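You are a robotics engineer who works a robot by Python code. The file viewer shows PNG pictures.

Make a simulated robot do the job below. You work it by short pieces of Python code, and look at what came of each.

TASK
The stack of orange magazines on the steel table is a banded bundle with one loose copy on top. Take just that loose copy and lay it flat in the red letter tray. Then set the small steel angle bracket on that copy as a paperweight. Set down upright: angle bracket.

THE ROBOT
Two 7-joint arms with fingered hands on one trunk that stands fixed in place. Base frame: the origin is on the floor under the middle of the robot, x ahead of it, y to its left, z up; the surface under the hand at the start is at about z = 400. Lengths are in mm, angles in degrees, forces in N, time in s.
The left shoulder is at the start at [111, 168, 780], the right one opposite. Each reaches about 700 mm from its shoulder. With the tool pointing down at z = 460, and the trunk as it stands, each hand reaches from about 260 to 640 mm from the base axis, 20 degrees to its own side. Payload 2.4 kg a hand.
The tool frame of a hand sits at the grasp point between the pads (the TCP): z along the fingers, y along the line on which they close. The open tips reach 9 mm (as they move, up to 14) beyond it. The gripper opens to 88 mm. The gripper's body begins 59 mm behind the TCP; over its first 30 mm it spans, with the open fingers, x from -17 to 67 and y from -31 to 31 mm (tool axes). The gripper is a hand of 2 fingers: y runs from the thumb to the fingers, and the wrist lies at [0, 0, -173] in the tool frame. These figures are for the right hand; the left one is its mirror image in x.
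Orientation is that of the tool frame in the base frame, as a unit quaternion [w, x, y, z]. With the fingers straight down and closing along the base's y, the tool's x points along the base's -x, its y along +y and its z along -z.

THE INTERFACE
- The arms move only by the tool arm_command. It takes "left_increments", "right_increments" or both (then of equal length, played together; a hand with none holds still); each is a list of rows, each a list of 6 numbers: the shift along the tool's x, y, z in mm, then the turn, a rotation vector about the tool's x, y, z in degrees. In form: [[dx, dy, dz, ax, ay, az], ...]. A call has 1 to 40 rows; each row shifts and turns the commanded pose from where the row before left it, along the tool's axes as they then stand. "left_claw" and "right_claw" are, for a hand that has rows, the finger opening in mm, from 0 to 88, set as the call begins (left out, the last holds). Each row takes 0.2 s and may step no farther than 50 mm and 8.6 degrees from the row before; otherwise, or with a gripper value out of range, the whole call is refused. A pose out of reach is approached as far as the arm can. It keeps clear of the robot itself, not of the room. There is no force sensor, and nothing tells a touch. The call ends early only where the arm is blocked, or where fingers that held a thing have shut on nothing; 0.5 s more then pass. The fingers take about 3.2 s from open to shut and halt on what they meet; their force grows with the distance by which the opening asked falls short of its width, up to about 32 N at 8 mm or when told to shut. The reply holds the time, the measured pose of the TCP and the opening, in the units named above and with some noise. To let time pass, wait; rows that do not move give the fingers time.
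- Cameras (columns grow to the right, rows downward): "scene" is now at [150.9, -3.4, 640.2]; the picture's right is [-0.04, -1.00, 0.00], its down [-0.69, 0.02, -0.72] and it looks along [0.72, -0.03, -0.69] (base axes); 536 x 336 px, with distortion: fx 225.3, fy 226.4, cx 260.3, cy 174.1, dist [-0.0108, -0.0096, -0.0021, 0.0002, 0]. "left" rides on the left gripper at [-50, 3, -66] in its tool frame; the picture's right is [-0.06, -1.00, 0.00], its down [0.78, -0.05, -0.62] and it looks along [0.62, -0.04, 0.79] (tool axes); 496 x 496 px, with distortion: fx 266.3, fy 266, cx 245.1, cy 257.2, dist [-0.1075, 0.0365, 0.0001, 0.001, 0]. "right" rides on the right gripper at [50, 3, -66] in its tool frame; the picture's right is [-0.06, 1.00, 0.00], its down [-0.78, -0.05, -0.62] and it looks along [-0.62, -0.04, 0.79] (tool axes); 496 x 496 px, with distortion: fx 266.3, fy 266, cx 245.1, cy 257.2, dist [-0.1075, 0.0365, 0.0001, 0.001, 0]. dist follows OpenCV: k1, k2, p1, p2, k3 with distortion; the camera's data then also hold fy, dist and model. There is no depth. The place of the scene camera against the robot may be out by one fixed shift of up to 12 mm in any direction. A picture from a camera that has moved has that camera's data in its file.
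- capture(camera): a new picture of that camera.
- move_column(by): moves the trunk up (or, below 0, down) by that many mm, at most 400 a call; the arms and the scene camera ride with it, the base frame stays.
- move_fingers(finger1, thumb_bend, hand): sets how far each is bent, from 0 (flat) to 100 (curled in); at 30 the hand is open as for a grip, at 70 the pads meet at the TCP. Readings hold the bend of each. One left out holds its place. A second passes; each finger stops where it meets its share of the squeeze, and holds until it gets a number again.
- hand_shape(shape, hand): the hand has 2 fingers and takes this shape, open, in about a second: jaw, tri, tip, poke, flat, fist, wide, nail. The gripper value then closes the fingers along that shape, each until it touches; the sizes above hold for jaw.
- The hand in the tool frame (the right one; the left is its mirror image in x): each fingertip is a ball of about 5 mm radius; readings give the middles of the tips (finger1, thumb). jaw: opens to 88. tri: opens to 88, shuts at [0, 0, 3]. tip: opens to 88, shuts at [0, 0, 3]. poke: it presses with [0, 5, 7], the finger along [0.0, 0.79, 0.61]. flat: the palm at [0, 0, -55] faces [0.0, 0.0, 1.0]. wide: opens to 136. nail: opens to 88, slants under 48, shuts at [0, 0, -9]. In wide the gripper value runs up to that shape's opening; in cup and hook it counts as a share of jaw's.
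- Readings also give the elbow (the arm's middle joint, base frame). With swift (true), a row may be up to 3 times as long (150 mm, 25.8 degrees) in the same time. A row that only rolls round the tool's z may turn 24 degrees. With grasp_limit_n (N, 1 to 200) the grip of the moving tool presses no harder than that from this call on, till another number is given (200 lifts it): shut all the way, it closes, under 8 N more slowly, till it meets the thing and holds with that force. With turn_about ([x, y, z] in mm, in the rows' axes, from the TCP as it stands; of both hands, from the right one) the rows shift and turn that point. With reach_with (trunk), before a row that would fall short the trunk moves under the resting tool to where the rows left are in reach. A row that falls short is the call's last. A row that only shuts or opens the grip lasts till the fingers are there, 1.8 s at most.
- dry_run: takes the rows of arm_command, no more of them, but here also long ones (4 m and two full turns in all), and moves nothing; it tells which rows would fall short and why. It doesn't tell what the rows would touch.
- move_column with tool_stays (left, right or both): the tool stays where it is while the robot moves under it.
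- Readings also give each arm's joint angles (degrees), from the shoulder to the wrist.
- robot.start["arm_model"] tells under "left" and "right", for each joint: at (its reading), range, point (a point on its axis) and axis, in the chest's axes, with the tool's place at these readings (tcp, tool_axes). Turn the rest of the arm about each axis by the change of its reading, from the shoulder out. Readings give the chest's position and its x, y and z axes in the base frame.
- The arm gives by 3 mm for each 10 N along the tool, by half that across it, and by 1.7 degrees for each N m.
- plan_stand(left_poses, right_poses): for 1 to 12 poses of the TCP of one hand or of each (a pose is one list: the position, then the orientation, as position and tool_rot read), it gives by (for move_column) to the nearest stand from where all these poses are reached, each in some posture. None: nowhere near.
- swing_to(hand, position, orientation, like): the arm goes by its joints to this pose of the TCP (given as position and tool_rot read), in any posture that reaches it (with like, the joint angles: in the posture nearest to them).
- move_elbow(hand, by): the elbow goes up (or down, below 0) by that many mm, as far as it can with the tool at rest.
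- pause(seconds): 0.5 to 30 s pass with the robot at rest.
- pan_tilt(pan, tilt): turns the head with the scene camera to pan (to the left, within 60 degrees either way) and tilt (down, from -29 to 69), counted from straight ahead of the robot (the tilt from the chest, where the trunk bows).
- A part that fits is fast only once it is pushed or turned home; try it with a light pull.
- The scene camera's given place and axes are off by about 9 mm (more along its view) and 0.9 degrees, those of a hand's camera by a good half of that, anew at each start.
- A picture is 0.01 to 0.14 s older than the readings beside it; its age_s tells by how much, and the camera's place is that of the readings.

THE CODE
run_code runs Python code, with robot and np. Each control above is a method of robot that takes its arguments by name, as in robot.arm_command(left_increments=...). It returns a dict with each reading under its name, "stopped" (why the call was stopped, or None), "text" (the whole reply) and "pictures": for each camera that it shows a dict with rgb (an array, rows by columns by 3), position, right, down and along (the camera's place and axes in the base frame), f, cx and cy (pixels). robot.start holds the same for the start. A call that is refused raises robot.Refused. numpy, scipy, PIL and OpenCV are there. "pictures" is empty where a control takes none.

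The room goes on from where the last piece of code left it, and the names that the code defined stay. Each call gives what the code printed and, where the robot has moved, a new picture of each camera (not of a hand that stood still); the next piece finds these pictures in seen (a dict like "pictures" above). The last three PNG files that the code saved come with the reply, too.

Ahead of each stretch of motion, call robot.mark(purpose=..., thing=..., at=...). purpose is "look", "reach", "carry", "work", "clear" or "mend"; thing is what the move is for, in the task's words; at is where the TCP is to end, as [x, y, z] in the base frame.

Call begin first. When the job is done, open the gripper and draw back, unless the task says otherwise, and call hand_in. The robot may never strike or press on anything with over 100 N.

Request:
begin()

```text
The code runs in /workdir/runs/start0.
time: 0.0
left_position: [424.4, 240.9, 689.7]
left_tool_rot: [-0.001, 0.0, 1.0, 0.0]
left_gripper_width: 87.9
left_shape: jaw
left_bend: [30.0, 30.0]
left_fingertips: [[0.3, 48.5, 3.5], [0.0, -50.6, 3.7]]
left_joint angles: [96.3, 62.0, -51.9, 114.0, -86.7, 115.2, -39.8]
left_elbow: [256.9, 395.3, 756.2]
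right_position: [440.7, -133.3, 711.7]
right_tool_rot: [0.001, 0.0, 1.0, -0.001]
right_gripper_width: 88.2
right_shape: jaw
right_bend: [30.0, 30.0]
right_fingertips: [[-0.3, 48.6, 3.6], [0.6, -49.1, 3.0]]
right_joint angles: [107.4, 42.3, -61.4, 110.0, 96.1, -115.3, -21.8]
right_elbow: [324.8, -332.7, 775.9]
trunk travel left (down, up): [-15.0, 834.0]
chest position: [95.9, 0.4, 786.6]
chest axes: [[0.9287, -0.0005, -0.3709], [0.0004, 1.0, -0.0004], [0.3709, 0.0002, 0.9287]]
head pan, tilt: [-2.1, 43.4]
at 0 s; pictures: scene, right, left
```

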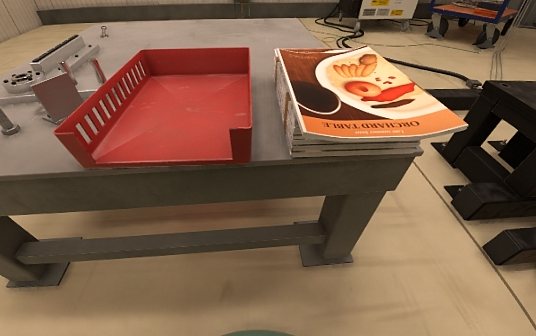

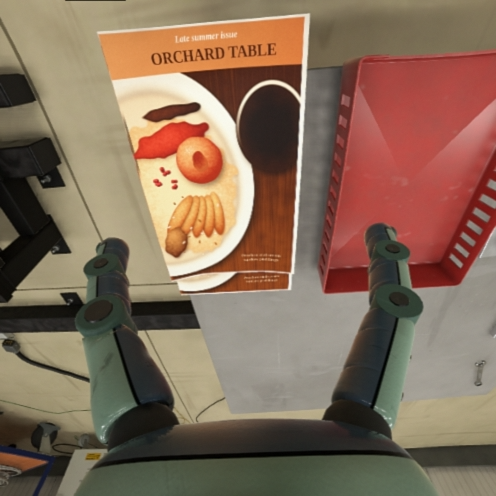

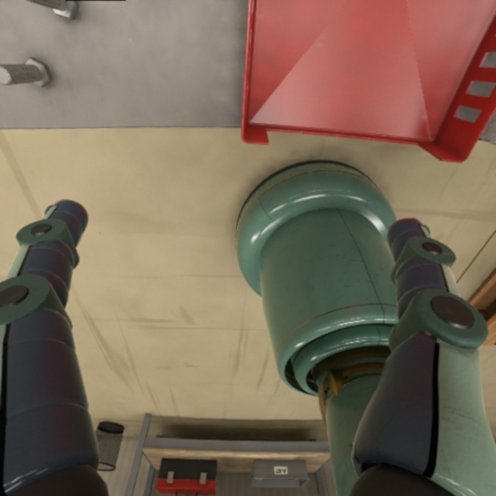

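```python
from PIL import Image
import cv2, json
s=robot.start
print(s.keys())
for k,p in s['pictures'].items():
    print(k,{a:b for a,b in p.items() if a!='rgb'})
    im=Image.fromarray(p['rgb']); im.resize((im.width*3,im.height*3),Image.LANCZOS).save(f'{k}0.png')
print(s['arm_model'])
```

```text
dict_keys(['stopped', 'text', 'time', 'left_position', 'left_tool_rot', 'left_gripper_width', 'left_shape', 'left_bend', 'left_fingertips', 'left_joint angles', 'left_elbow', 'right_position', 'right_tool_rot', 'right_gripper_width', 'right_shape', 'right_bend', 'right_fingertips', 'right_joint angles', 'right_elbow', 'trunk travel left (down, up)', 'chest position', 'chest axes', 'head pan, tilt', 'pictures', 'arm_model'])
scene {'position': array([150.9,  -3.4, 640.2]), 'right': array([-3.630e-02, -9.993e-01,  6.000e-04]), 'down': array([-0.6909,  0.0247, -0.7225]), 'along': array([ 0.722 , -0.0267, -0.6913]), 'f': 225.3, 'cx': 260.3, 'cy': 174.1, 'fy': 226.4, 'dist': array([-0.0108, -0.0096, -0.0021,  0.0002,  0.    ]), 'model': 'radial', 'age_s': 0.032}
right {'position': array([ 389.6, -130.3,  778.2]), 'right': array([ 0.062 ,  0.998 , -0.0017]), 'down': array([ 0.7844, -0.0477,  0.6183]), 'along': array([ 0.6171, -0.0396, -0.7859]), 'f': 266.3, 'cx': 245.1, 'cy': 257.2, 'fy': 266.0, 'dist': array([-1.075e-01,  3.650e-02,  1.000e-04,  1.000e-03,  0.000e+00]), 'model': 'radial', 'age_s': 0.026}
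left {'position': array([475.8, 244.2, 757.3]), 'right': array([ 6.040e-02, -9.981e-01, -1.000e-04]), 'down': array([-0.7835, -0.0475,  0.6196]), 'along': array([-0.6185, -0.0374, -0.7849]), 'f': 266.3, 'cx': 245.1, 'cy': 257.2, 'fy': 266.0, 'dist': array([-1.075e-01,  3.650e-02,  1.000e-04,  1.000e-03,  0.000e+00]), 'model': 'radial', 'age_s': 0.019}
{'left': {'at': [96.29, 62.04, -51.89, 113.96, -86.67, 115.19, -39.77], 'range': [[-66.0, 170.0], [-23.0, 147.0], [-147.0, 147.0], [2.0, 144.0], [-164.0, 164.0], [-115.0, 115.0], [-172.0, 172.0]], 'point': [[16.0, 103.4, -0.6], [16.0, 167.5, -0.5], [53.8, 239.1, 3.8], [158.9, 396.2, 33.1], [207.7, 358.7, 91.0], [271.7, 240.5, 194.7], [292.3, 240.6, 143.7]], 'axis': [[0.0002, -1.0, -0.0004], [-0.1146, -0.0004, 0.9934], [-0.4657, -0.8833, -0.0541], [0.6318, -0.289, -0.7193], [-0.3772, 0.696, -0.611], [0.7127, 0.6394, 0.2883], [-0.3746, -0.0006, 0.9272]], 'slides': [False, False, False, False, False, False, False], 'tcp': [336.5, 240.6, 34.2], 'tool_axes': [[-0.9272, 0.0004, -0.3746], [0.0002, 1.0, 0.0007], [0.3746, 0.0006, -0.9272]]}, 'right': {'at': [107.42, 42.34, -61.37, 109.98, 96.05, -115.27, -21.82], 'range': [[-66.0, 170.0], [-23.0, 147.0], [-147.0, 147.0], [2.0, 144.0], [-164.0, 164.0], [-115.0, 115.0], [-172.0, 172.0]], 'point': [[16.0, -104.1, -0.6], [16.0, -168.2, -0.7], [73.2, -222.8, 17.5], [217.9, -332.5, 77.5], [252.1, -276.7, 130.9], [277.9, -134.2, 219.5], [298.5, -134.2, 168.5]], 'axis': [[0.0002, -1.0, -0.0004], [0.3041, 0.0004, -0.9526], [0.7042, -0.6735, 0.2245], [-0.5743, -0.3545, 0.7379], [0.1517, 0.8396, 0.5215], [0.8605, -0.3718, 0.3483], [0.375, -0.0004, -0.927]], 'slides': [False, False, False, False, False, False, False], 'tcp': [342.8, -134.3, 59.0], 'tool_axes': [[-0.927, 0.0002, -0.375], [0.0003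, 1.0, -0.0003], [0.375, -0.0004, -0.927]]}}
at 0 s; pictures: scene0.png, right0.png, left0.png
```

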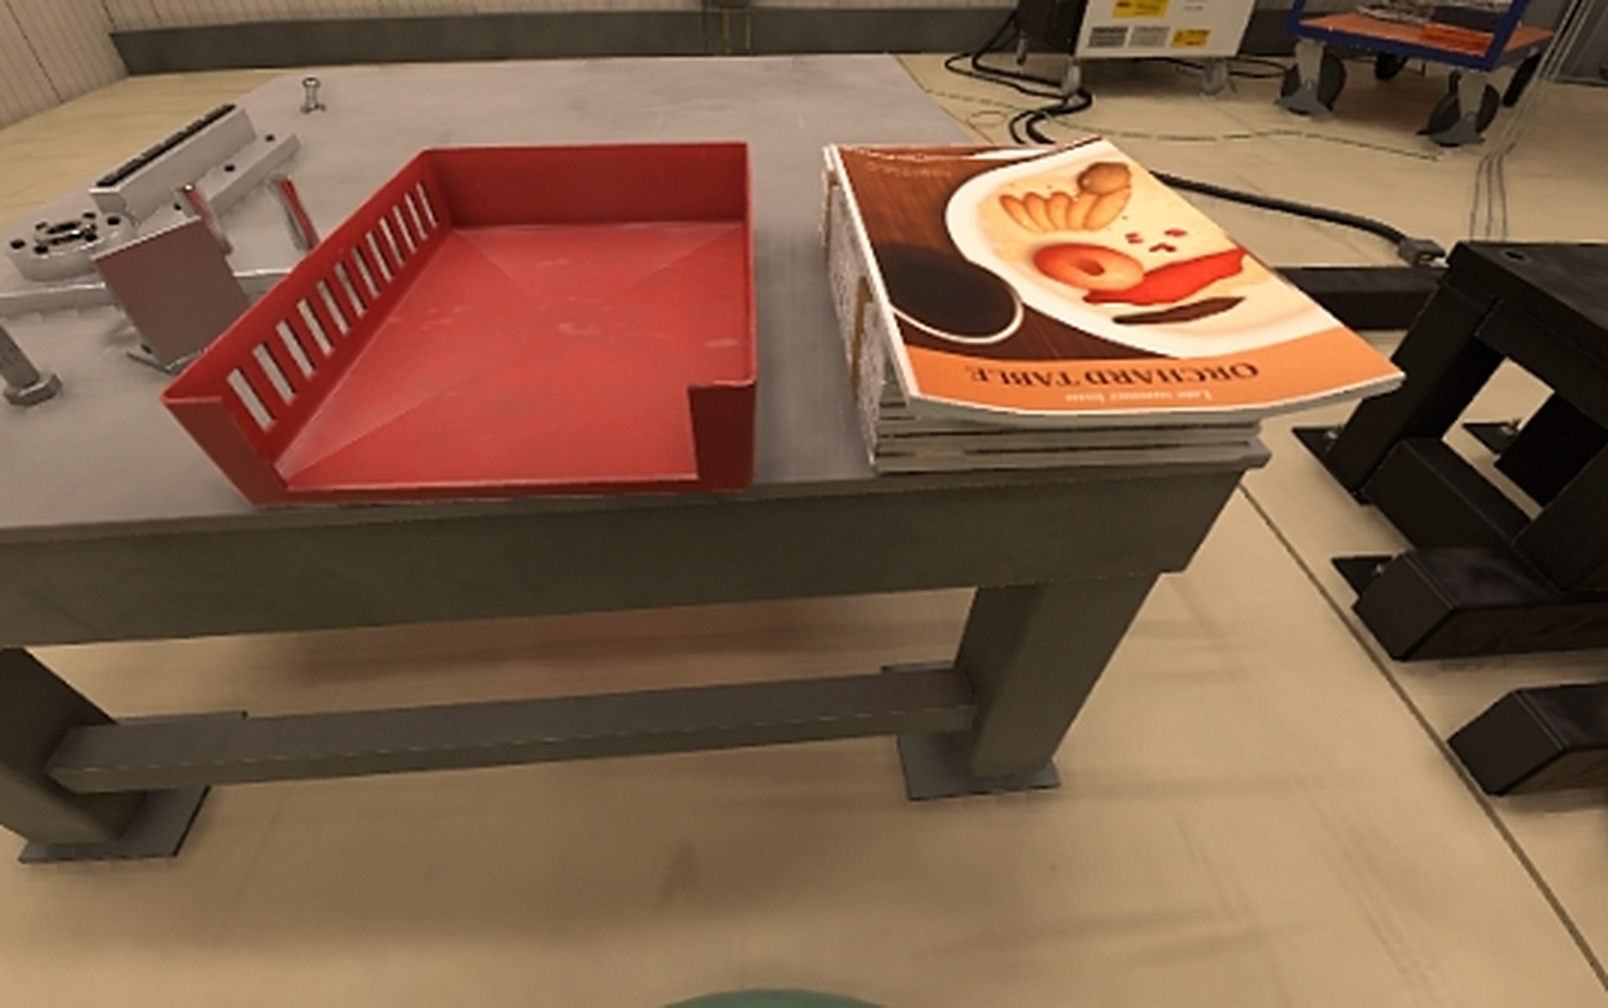

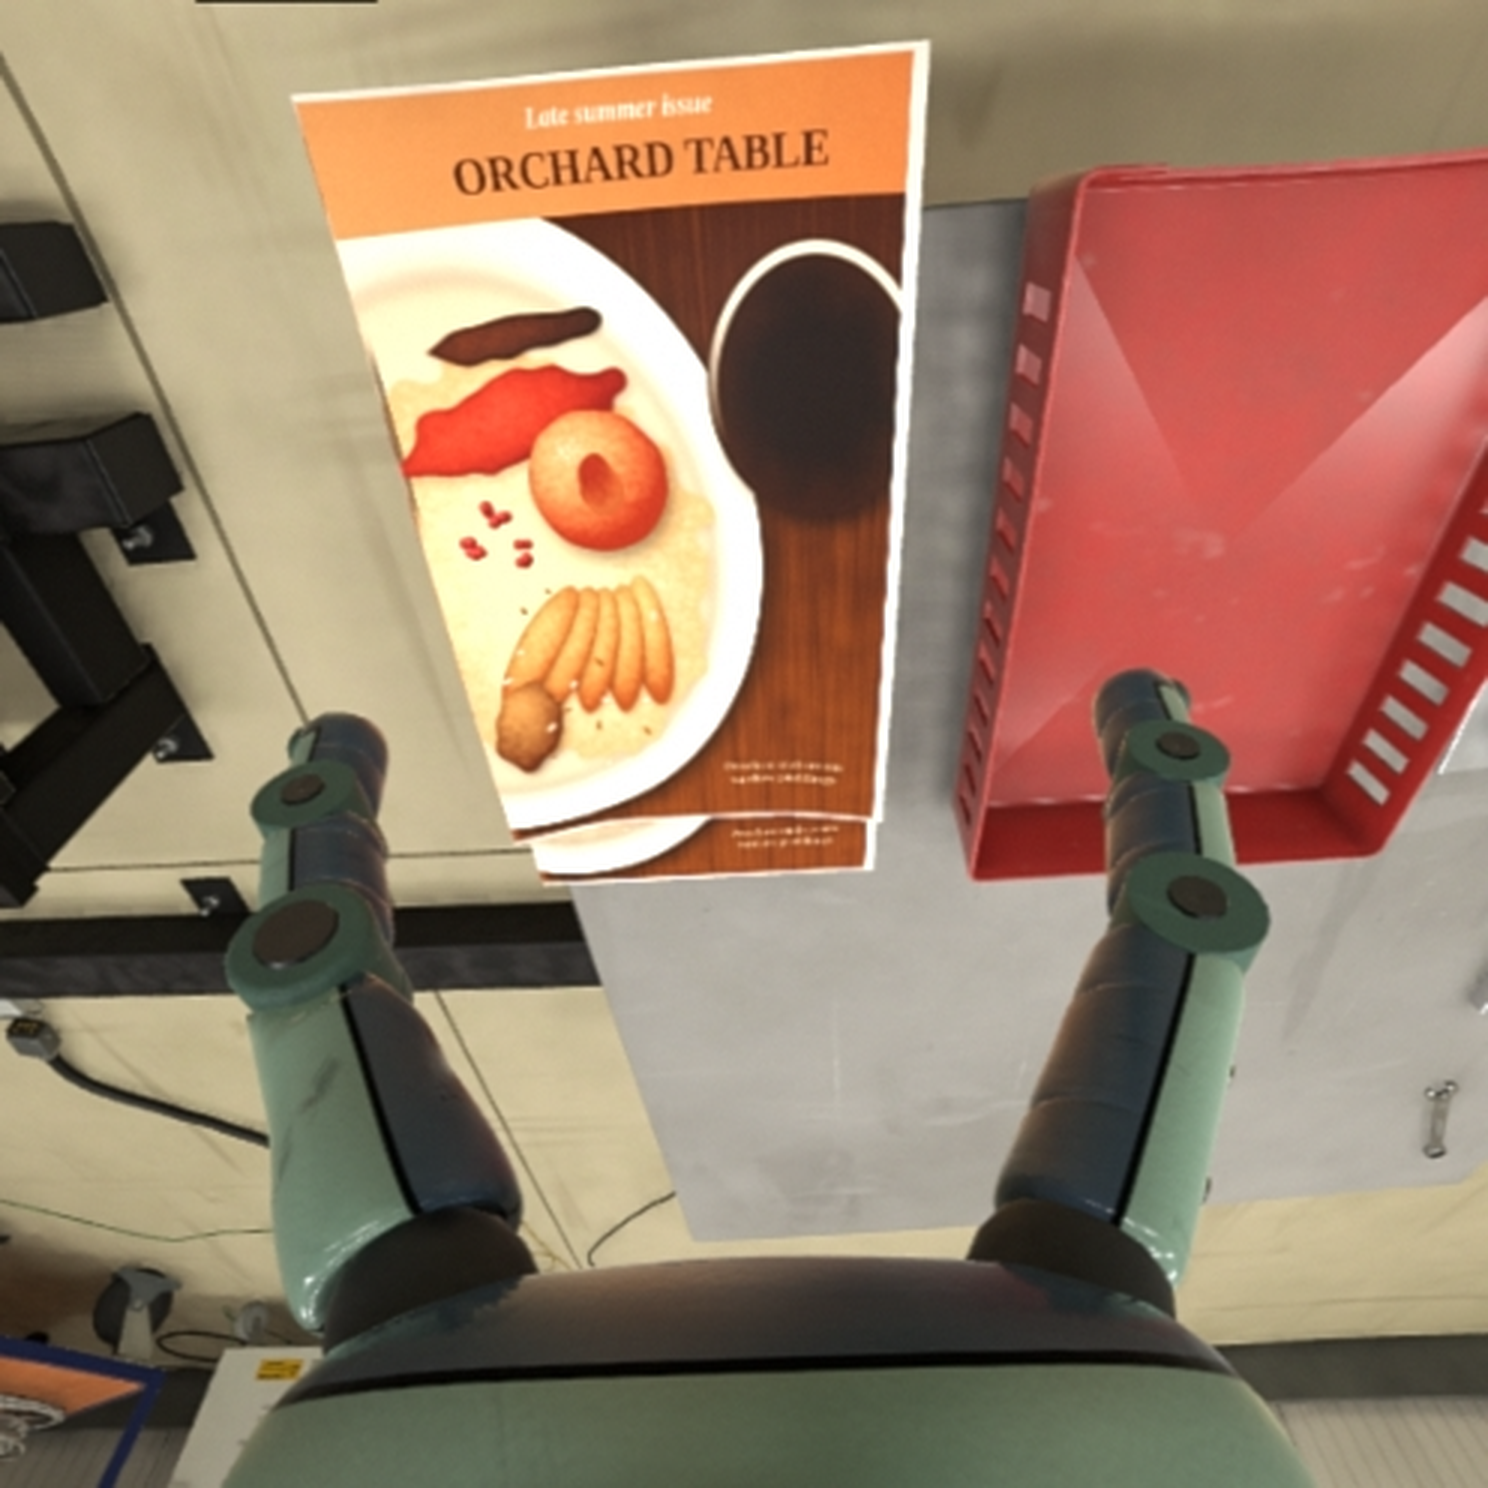

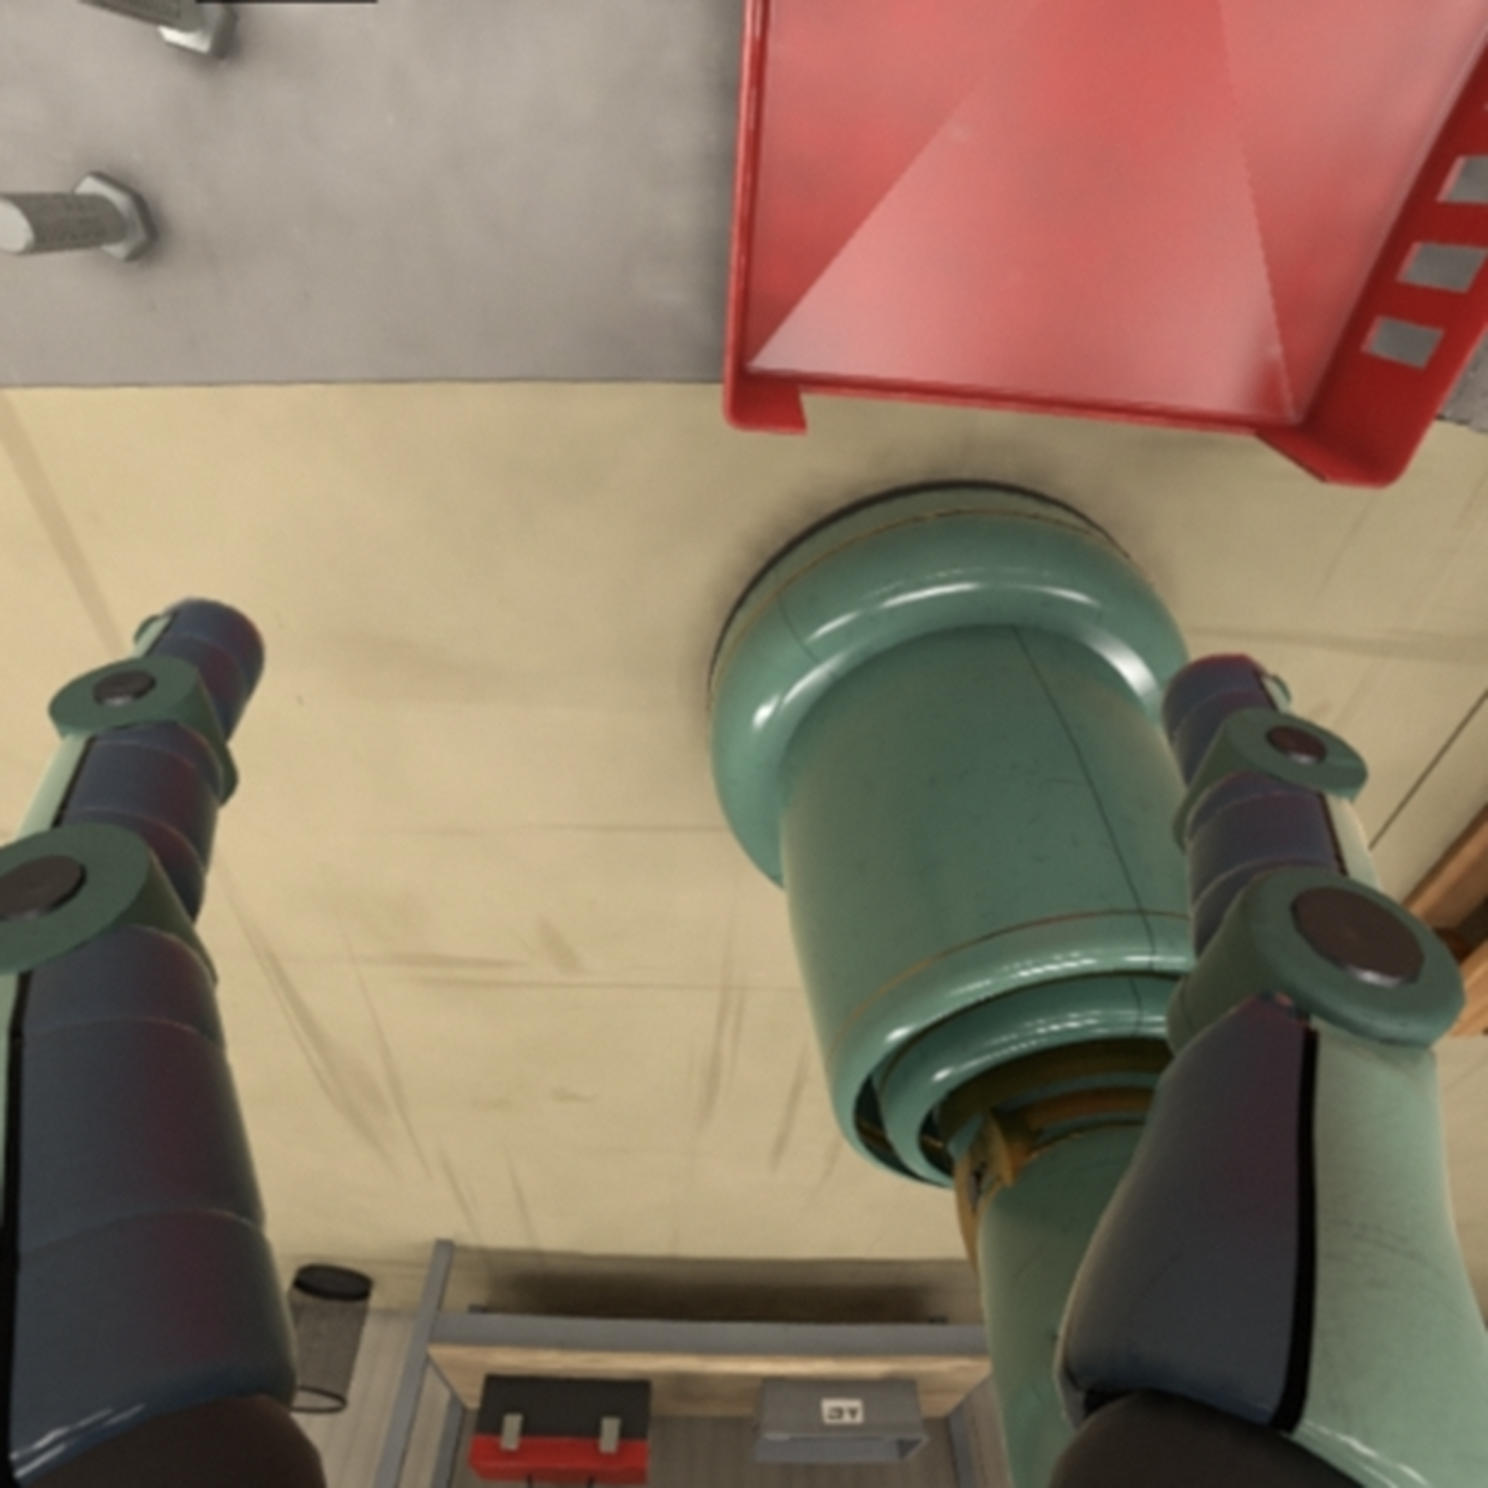

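```python
from scipy.spatial.transform import Rotation as Rot
def K(p): return np.array([[p['f'],0,p['cx']],[0,p['fy'],p['cy']],[0,0,1.]])
def CR(p): return np.array([p['right'],p['down'],p['along']]).T
def ray(p,u,v):
    x=cv2.undistortPointsIter(np.array([[[u,v]]],float),K(p),np.array(p['dist']),None,None,(3,100,1e-9))[0,0]
    d=CR(p)@np.array([x[0],x[1],1]); return np.array(p['position'],float),d/np.linalg.norm(d)
def onz(p,u,v,z):
    o,d=ray(p,u,v); return o+d*(z-o[2])/d[2]
def proj(p,P):
    P=np.atleast_2d(P).astype(float); c=(P-p['position'])@np.linalg.inv(CR(p)).T
    return cv2.projectPoints(c,np.zeros(3),np.zeros(3),K(p),np.array(p['dist']))[0][:,0]
def tri(*obs):
    A=np.zeros((3,3));b=np.zeros(3);rs=[]
    for p,u,v in obs:
        o,d=ray(p,u,v);M=np.eye(3)-np.outer(d,d);A+=M;b+=M@o;rs.append((o,M))
    X=np.linalg.solve(A,b); return X.round(1),[round(np.linalg.norm(M@(X-o)),1) for o,M in rs]
def crop(p,x0,y0,x1,y1,name,k=8,grid=10):
    im=Image.fromarray(p['rgb'][y0:y1,x0:x1]).resize(((x1-x0)*k,(y1-y0)*k),Image.BICUBIC)
    a=np.array(im)
    if grid:
        for x in range((x0//grid+1)*grid,x1,grid):
            X=int((x-x0+.5)*k); cv2.line(a,(X,0),(X,10),(0,255,255),1); cv2.putText(a,str(x),(X-12,22),0,.4,(0,255,255),1)
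        for y in range((y0//grid+1)*grid,y1,grid):
            Y=int((y-y0+.5)*k); cv2.line(a,(0,Y),(10,Y),(0,255,255),1); cv2.putText(a,str(y),(12,Y+4),0,.4,(0,255,255),1)
    Image.fromarray(a).save(name)
S0,R0,L0=[s['pictures'][k] for k in('scene','right','left')]
def t3(p,u,v): return (p,(u+.5)/3-.5,(v+.5)/3-.5)
print('mag near left',tri(t3(S0,912,397),t3(R0,929,41)))
print('mag near right',tri(t3(S0,1403,374),t3(R0,292,97)))
print('mag far left',tri(t3(S0,831,145),t3(R0,882,822)))
print('mag far right',tri(t3(S0,1100,138),t3(R0,513,842)))
print('donut',tri(t3(S0,1092,266),t3(R0,597,480)))
print('O',tri(t3(S0,1243,371),t3(R0,468,177)))
print('E',tri(t3(S0,980,375),t3(R0,815,148)))
print('bundle far left',tri(t3(S0,824,148),t3(R0,874,869)))
print('tray far right top',tri(t3(S0,747,143),t3(R0,973,880)))
print('tray far left top',tri(t3(S0,424,151),t3(R0,1380,853)))
print('tray near right top',tri(t3(S0,755,383),t3(R0,1083,172),t3(L0,1392,486)))
print('tray near left top',tri(t3(S0,163,399),t3(L0,728,428)))
print('tray near left inner top',tri(t3(S0,222,398),t3(L0,806,433)))
print('tray near right inner top',tri(t3(S0,690,387),t3(L0,1325,482),t3(R0,1168,166)))
print('tray lip left',tri(t3(S0,288,489),t3(L0,800,392)))
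print('tray lip right',tri(t3(S0,698,479),t3(L0,1255,432)))
print('tray floor far left',tri(t3(S0,453,228),t3(R0,1322,790)))
print('table far right',tri(t3(S0,893,55),t3(R0,693,1241)))
print('bolt',tri(t3(S0,33,390),t3(L0,115,217)))
crop(S0,265,35,475,170,'a.png',7)
crop(S0,0,20,130,150,'b.png',10)
```

```text
mag near left (array([363.8, -68.5, 496.5]), [np.float64(8.5), np.float64(8.5)])
mag near right (array([ 362.5, -248.9,  506.7]), [np.float64(1.8), np.float64(1.8)])
mag far left (array([641.9, -66.3, 506.8]), [np.float64(13.4), np.float64(13.4)])
mag far right (array([ 632. , -238.4,  517.1]), [np.float64(9.0), np.float64(9.0)])
donut (array([ 478.9, -179.1,  497.8]), [np.float64(6.7), np.float64(6.7)])
O (array([ 385.4, -206.5,  494.4]), [np.float64(4.2), np.float64(4.2)])
E (array([ 386.4, -100.4,  492.1]), [np.float64(7.7), np.float64(7.7)])
bundle far left (array([686.6, -66. , 493.1]), [np.float64(13.5), np.float64(13.5)])
tray far right top (array([701. , -11.3, 491.5]), [np.float64(15.1), np.float64(15.1)])
tray far left top (array([707.8, 226.9, 483.2]), [np.float64(18.1), np.float64(18.1)])
tray near right top (array([399.7,  -9. , 474.5]), [np.float64(11.5), np.float64(13.4), np.float64(4.9)])
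tray near left top (array([401.6, 246. , 482.7]), [np.float64(4.4), np.float64(4.4)])
tray near left inner top (array([401.6, 220.2, 482.8]), [np.float64(4.6), np.float64(4.6)])
tray near right inner top (array([398.6,  18.6, 474.1]), [np.float64(11.7), np.float64(4.3), np.float64(13.3)])
tray lip left (array([403.6, 219.1, 430.8]), [np.float64(4.6), np.float64(4.6)])
tray lip right (array([406.4,  27.8, 427.4]), [np.float64(0.6), np.float64(0.6)])
tray floor far left (array([706.2, 222.9, 428.8]), [np.float64(17.6), np.float64(17.6)])
table far right (array([1257.9, -213.5,  457.8]), [np.float64(16.9), np.float64(16.9)])
bolt (array([471.3, 425.8, 449.6]), [np.float64(25.1), np.float64(25.1)])
at 0 s; pictures: a.png, b.png
```

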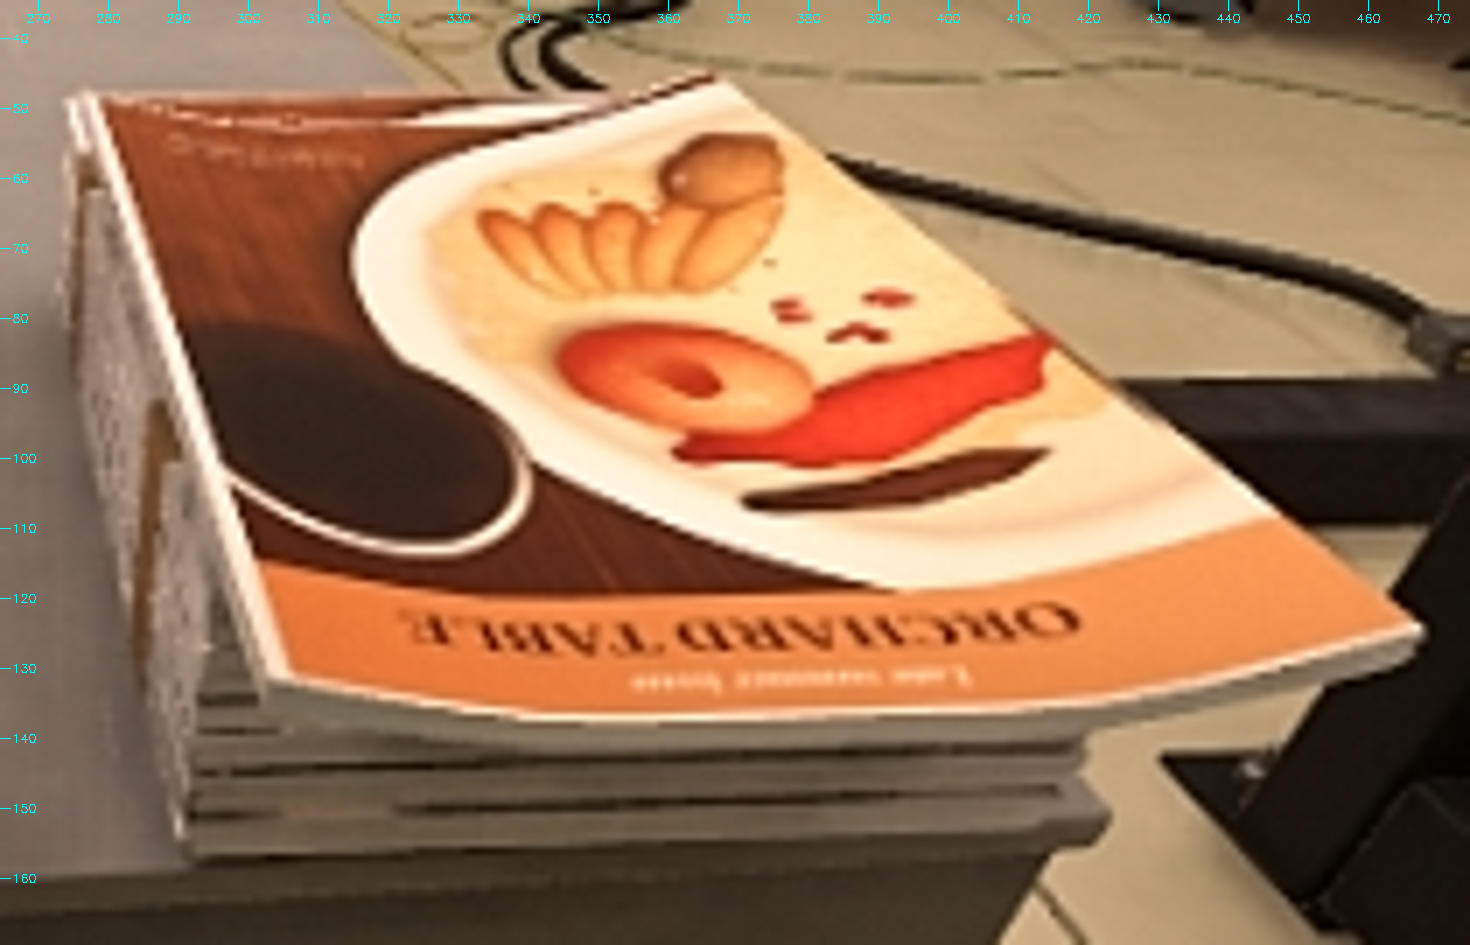

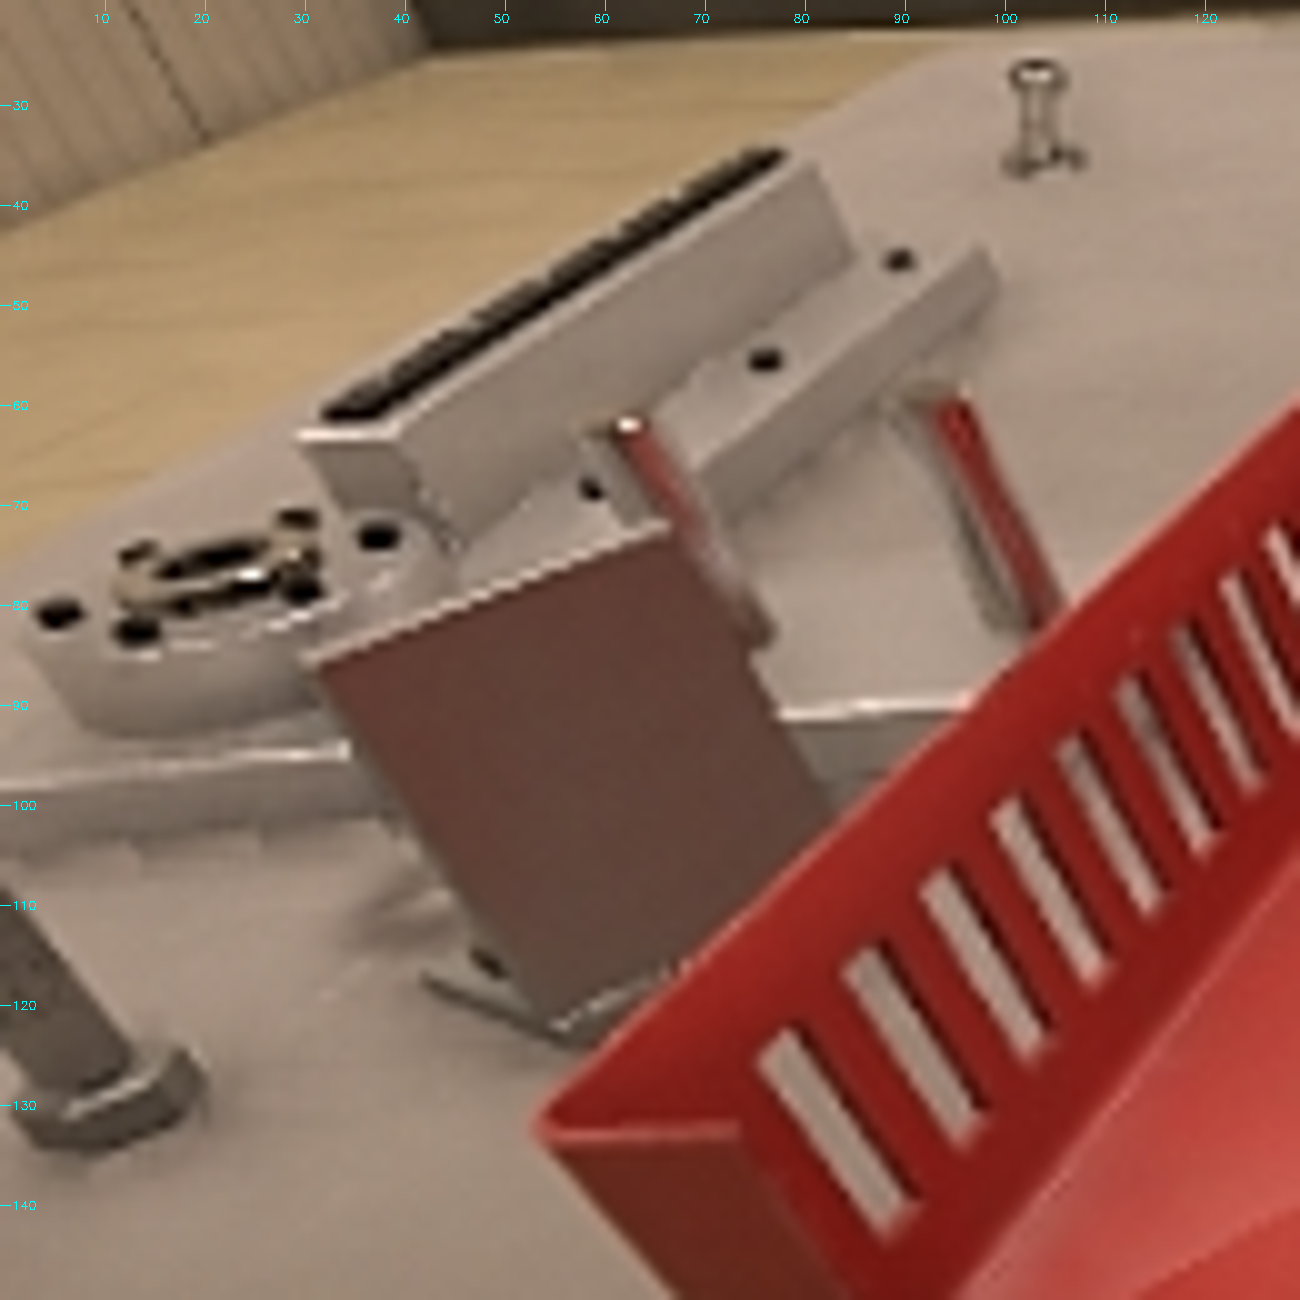

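```python
def cap(cam,n=6):
    ps=[robot.capture(camera=cam)['pictures'][cam] for _ in range(n)]
    p=dict(ps[-1]); p['rgb']=np.mean([q['rgb'].astype(float) for q in ps],0).round().astype(np.uint8)
    for k in('position','right','down','along'): p[k]=np.mean([q[k] for q in ps],0)
    return p
S0a,R0a,L0a=cap('scene'),cap('right'),cap('left')
for p in (S0a,R0a,L0a): print(p['position'],p['along'],p['right'])
robot.mark(purpose='look',thing='angle bracket',at=[424,241,690])
r=robot.pan_tilt(pan=25,tilt=35)
print(r['text'])
S1=cap('scene')
def big(p,name,k=3):
    im=Image.fromarray(p['rgb']); im.resize((im.width*k,im.height*k),Image.LANCZOS).save(name)
big(S1,'a.png')
print(S1['position'],S1['along'])
```

```text
[150.9  -3.4 640.2] [ 0.722  -0.0267 -0.6913] [-3.630e-02 -9.993e-01  6.000e-04]
[ 389.6 -130.3  778.2] [ 0.6171 -0.0396 -0.7859] [ 0.062   0.998  -0.0017]
[475.8 244.2 757.3] [-0.6185 -0.0374 -0.7849] [ 6.040e-02 -9.981e-01 -1.000e-04]
time: 1.3
left_position: [424.7, 242.1, 689.9]
left_tool_rot: [-0.001, 0.0, 1.0, 0.0]
left_gripper_width: 87.9
left_shape: jaw
left_bend: [30.0, 30.0]
left_fingertips: [[0.3, 48.5, 3.5], [0.0, -50.6, 3.7]]
left_joint angles: [96.3, 62.1, -51.9, 113.9, -86.6, 115.2, -39.9]
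left_elbow: [255.4, 397.6, 759.0]
right_position: [440.7, -132.8, 711.9]
right_tool_rot: [0.0, 0.0, 1.0, -0.001]
right_gripper_width: 88.2
right_shape: jaw
right_bend: [30.0, 30.0]
right_fingertips: [[-0.3, 48.6, 3.6], [0.6, -49.1, 3.0]]
right_joint angles: [107.5, 42.2, -61.4, 109.9, 96.1, -115.3, -21.8]
right_elbow: [324.8, -332.7, 775.9]
trunk travel left (down, up): [-15.0, 834.0]
chest position: [95.9, 0.5, 786.6]
chest axes: [[0.9287, -0.0002, -0.3709], [0.0, 1.0, -0.0005], [0.3709, 0.0004, 0.9287]]
head pan, tilt: [25.0, 35.0]
[148.8  46.1 655.7] [ 0.7396  0.3459 -0.5773]
at 1 s; pictures: scene, a.png
```

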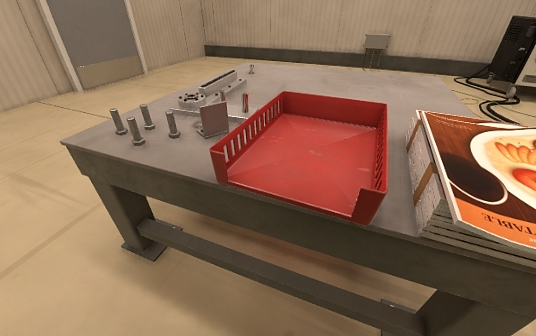

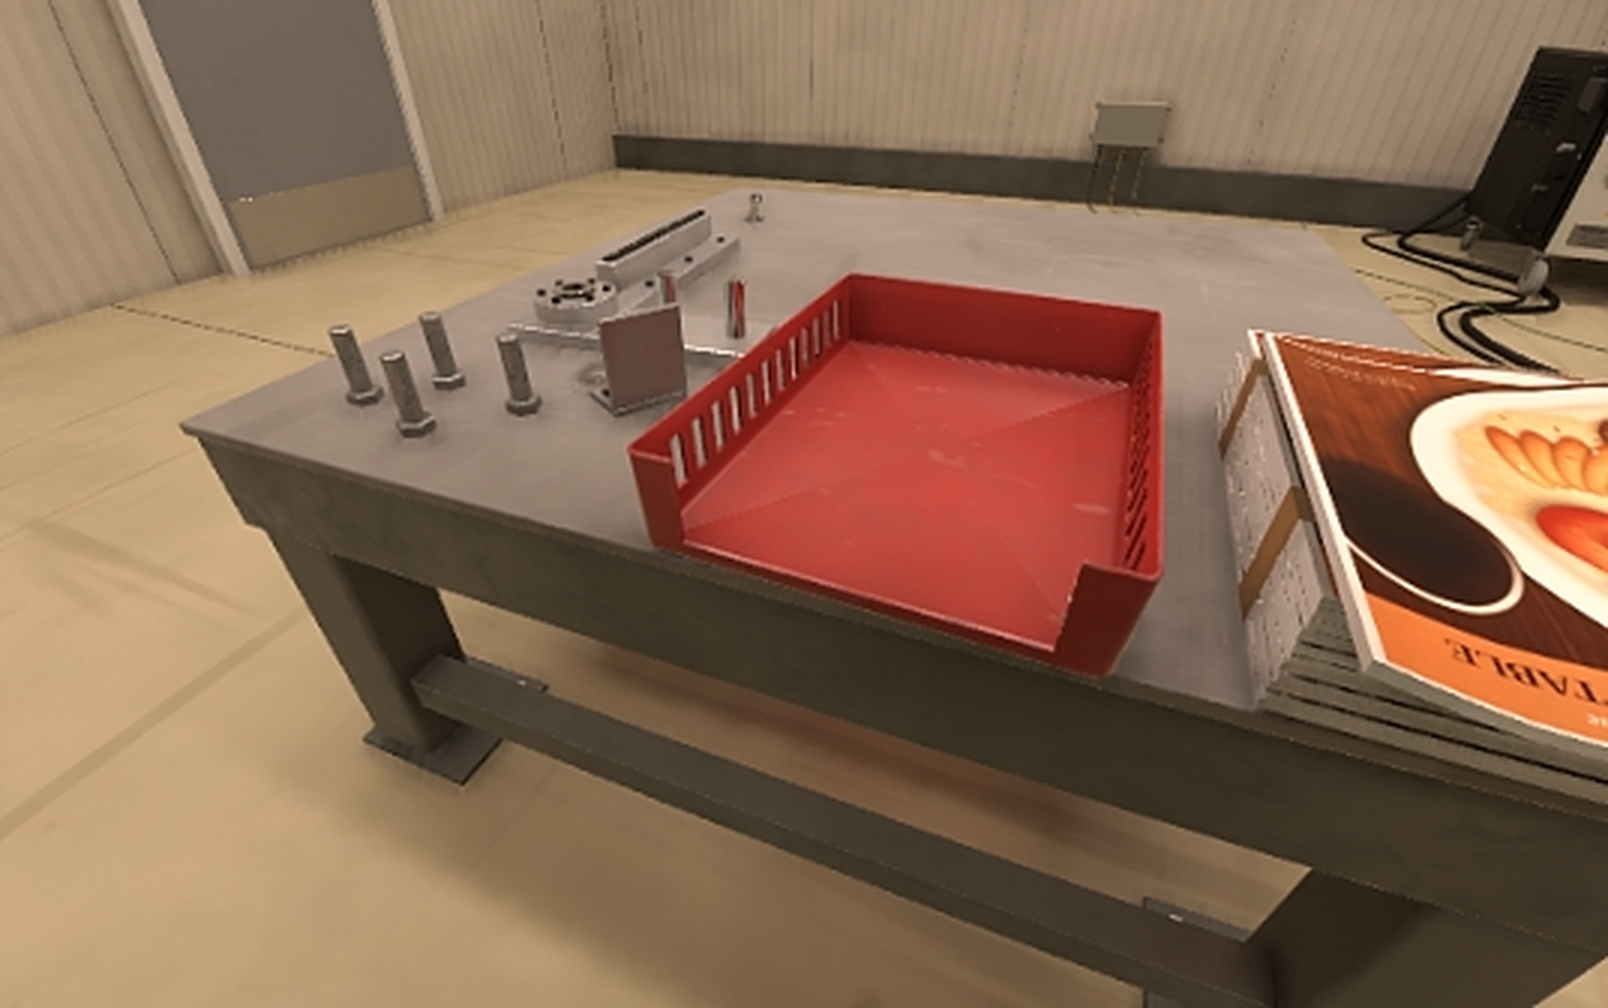

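```python
crop(S1,150,80,270,160,'a.png',12)
crop(S1,370,100,536,290,'b.png',7)
crop(R0a,310,40,496,310,'c.png',5)
```

```text
at 1 s; pictures: a.png, b.png, c.png
```

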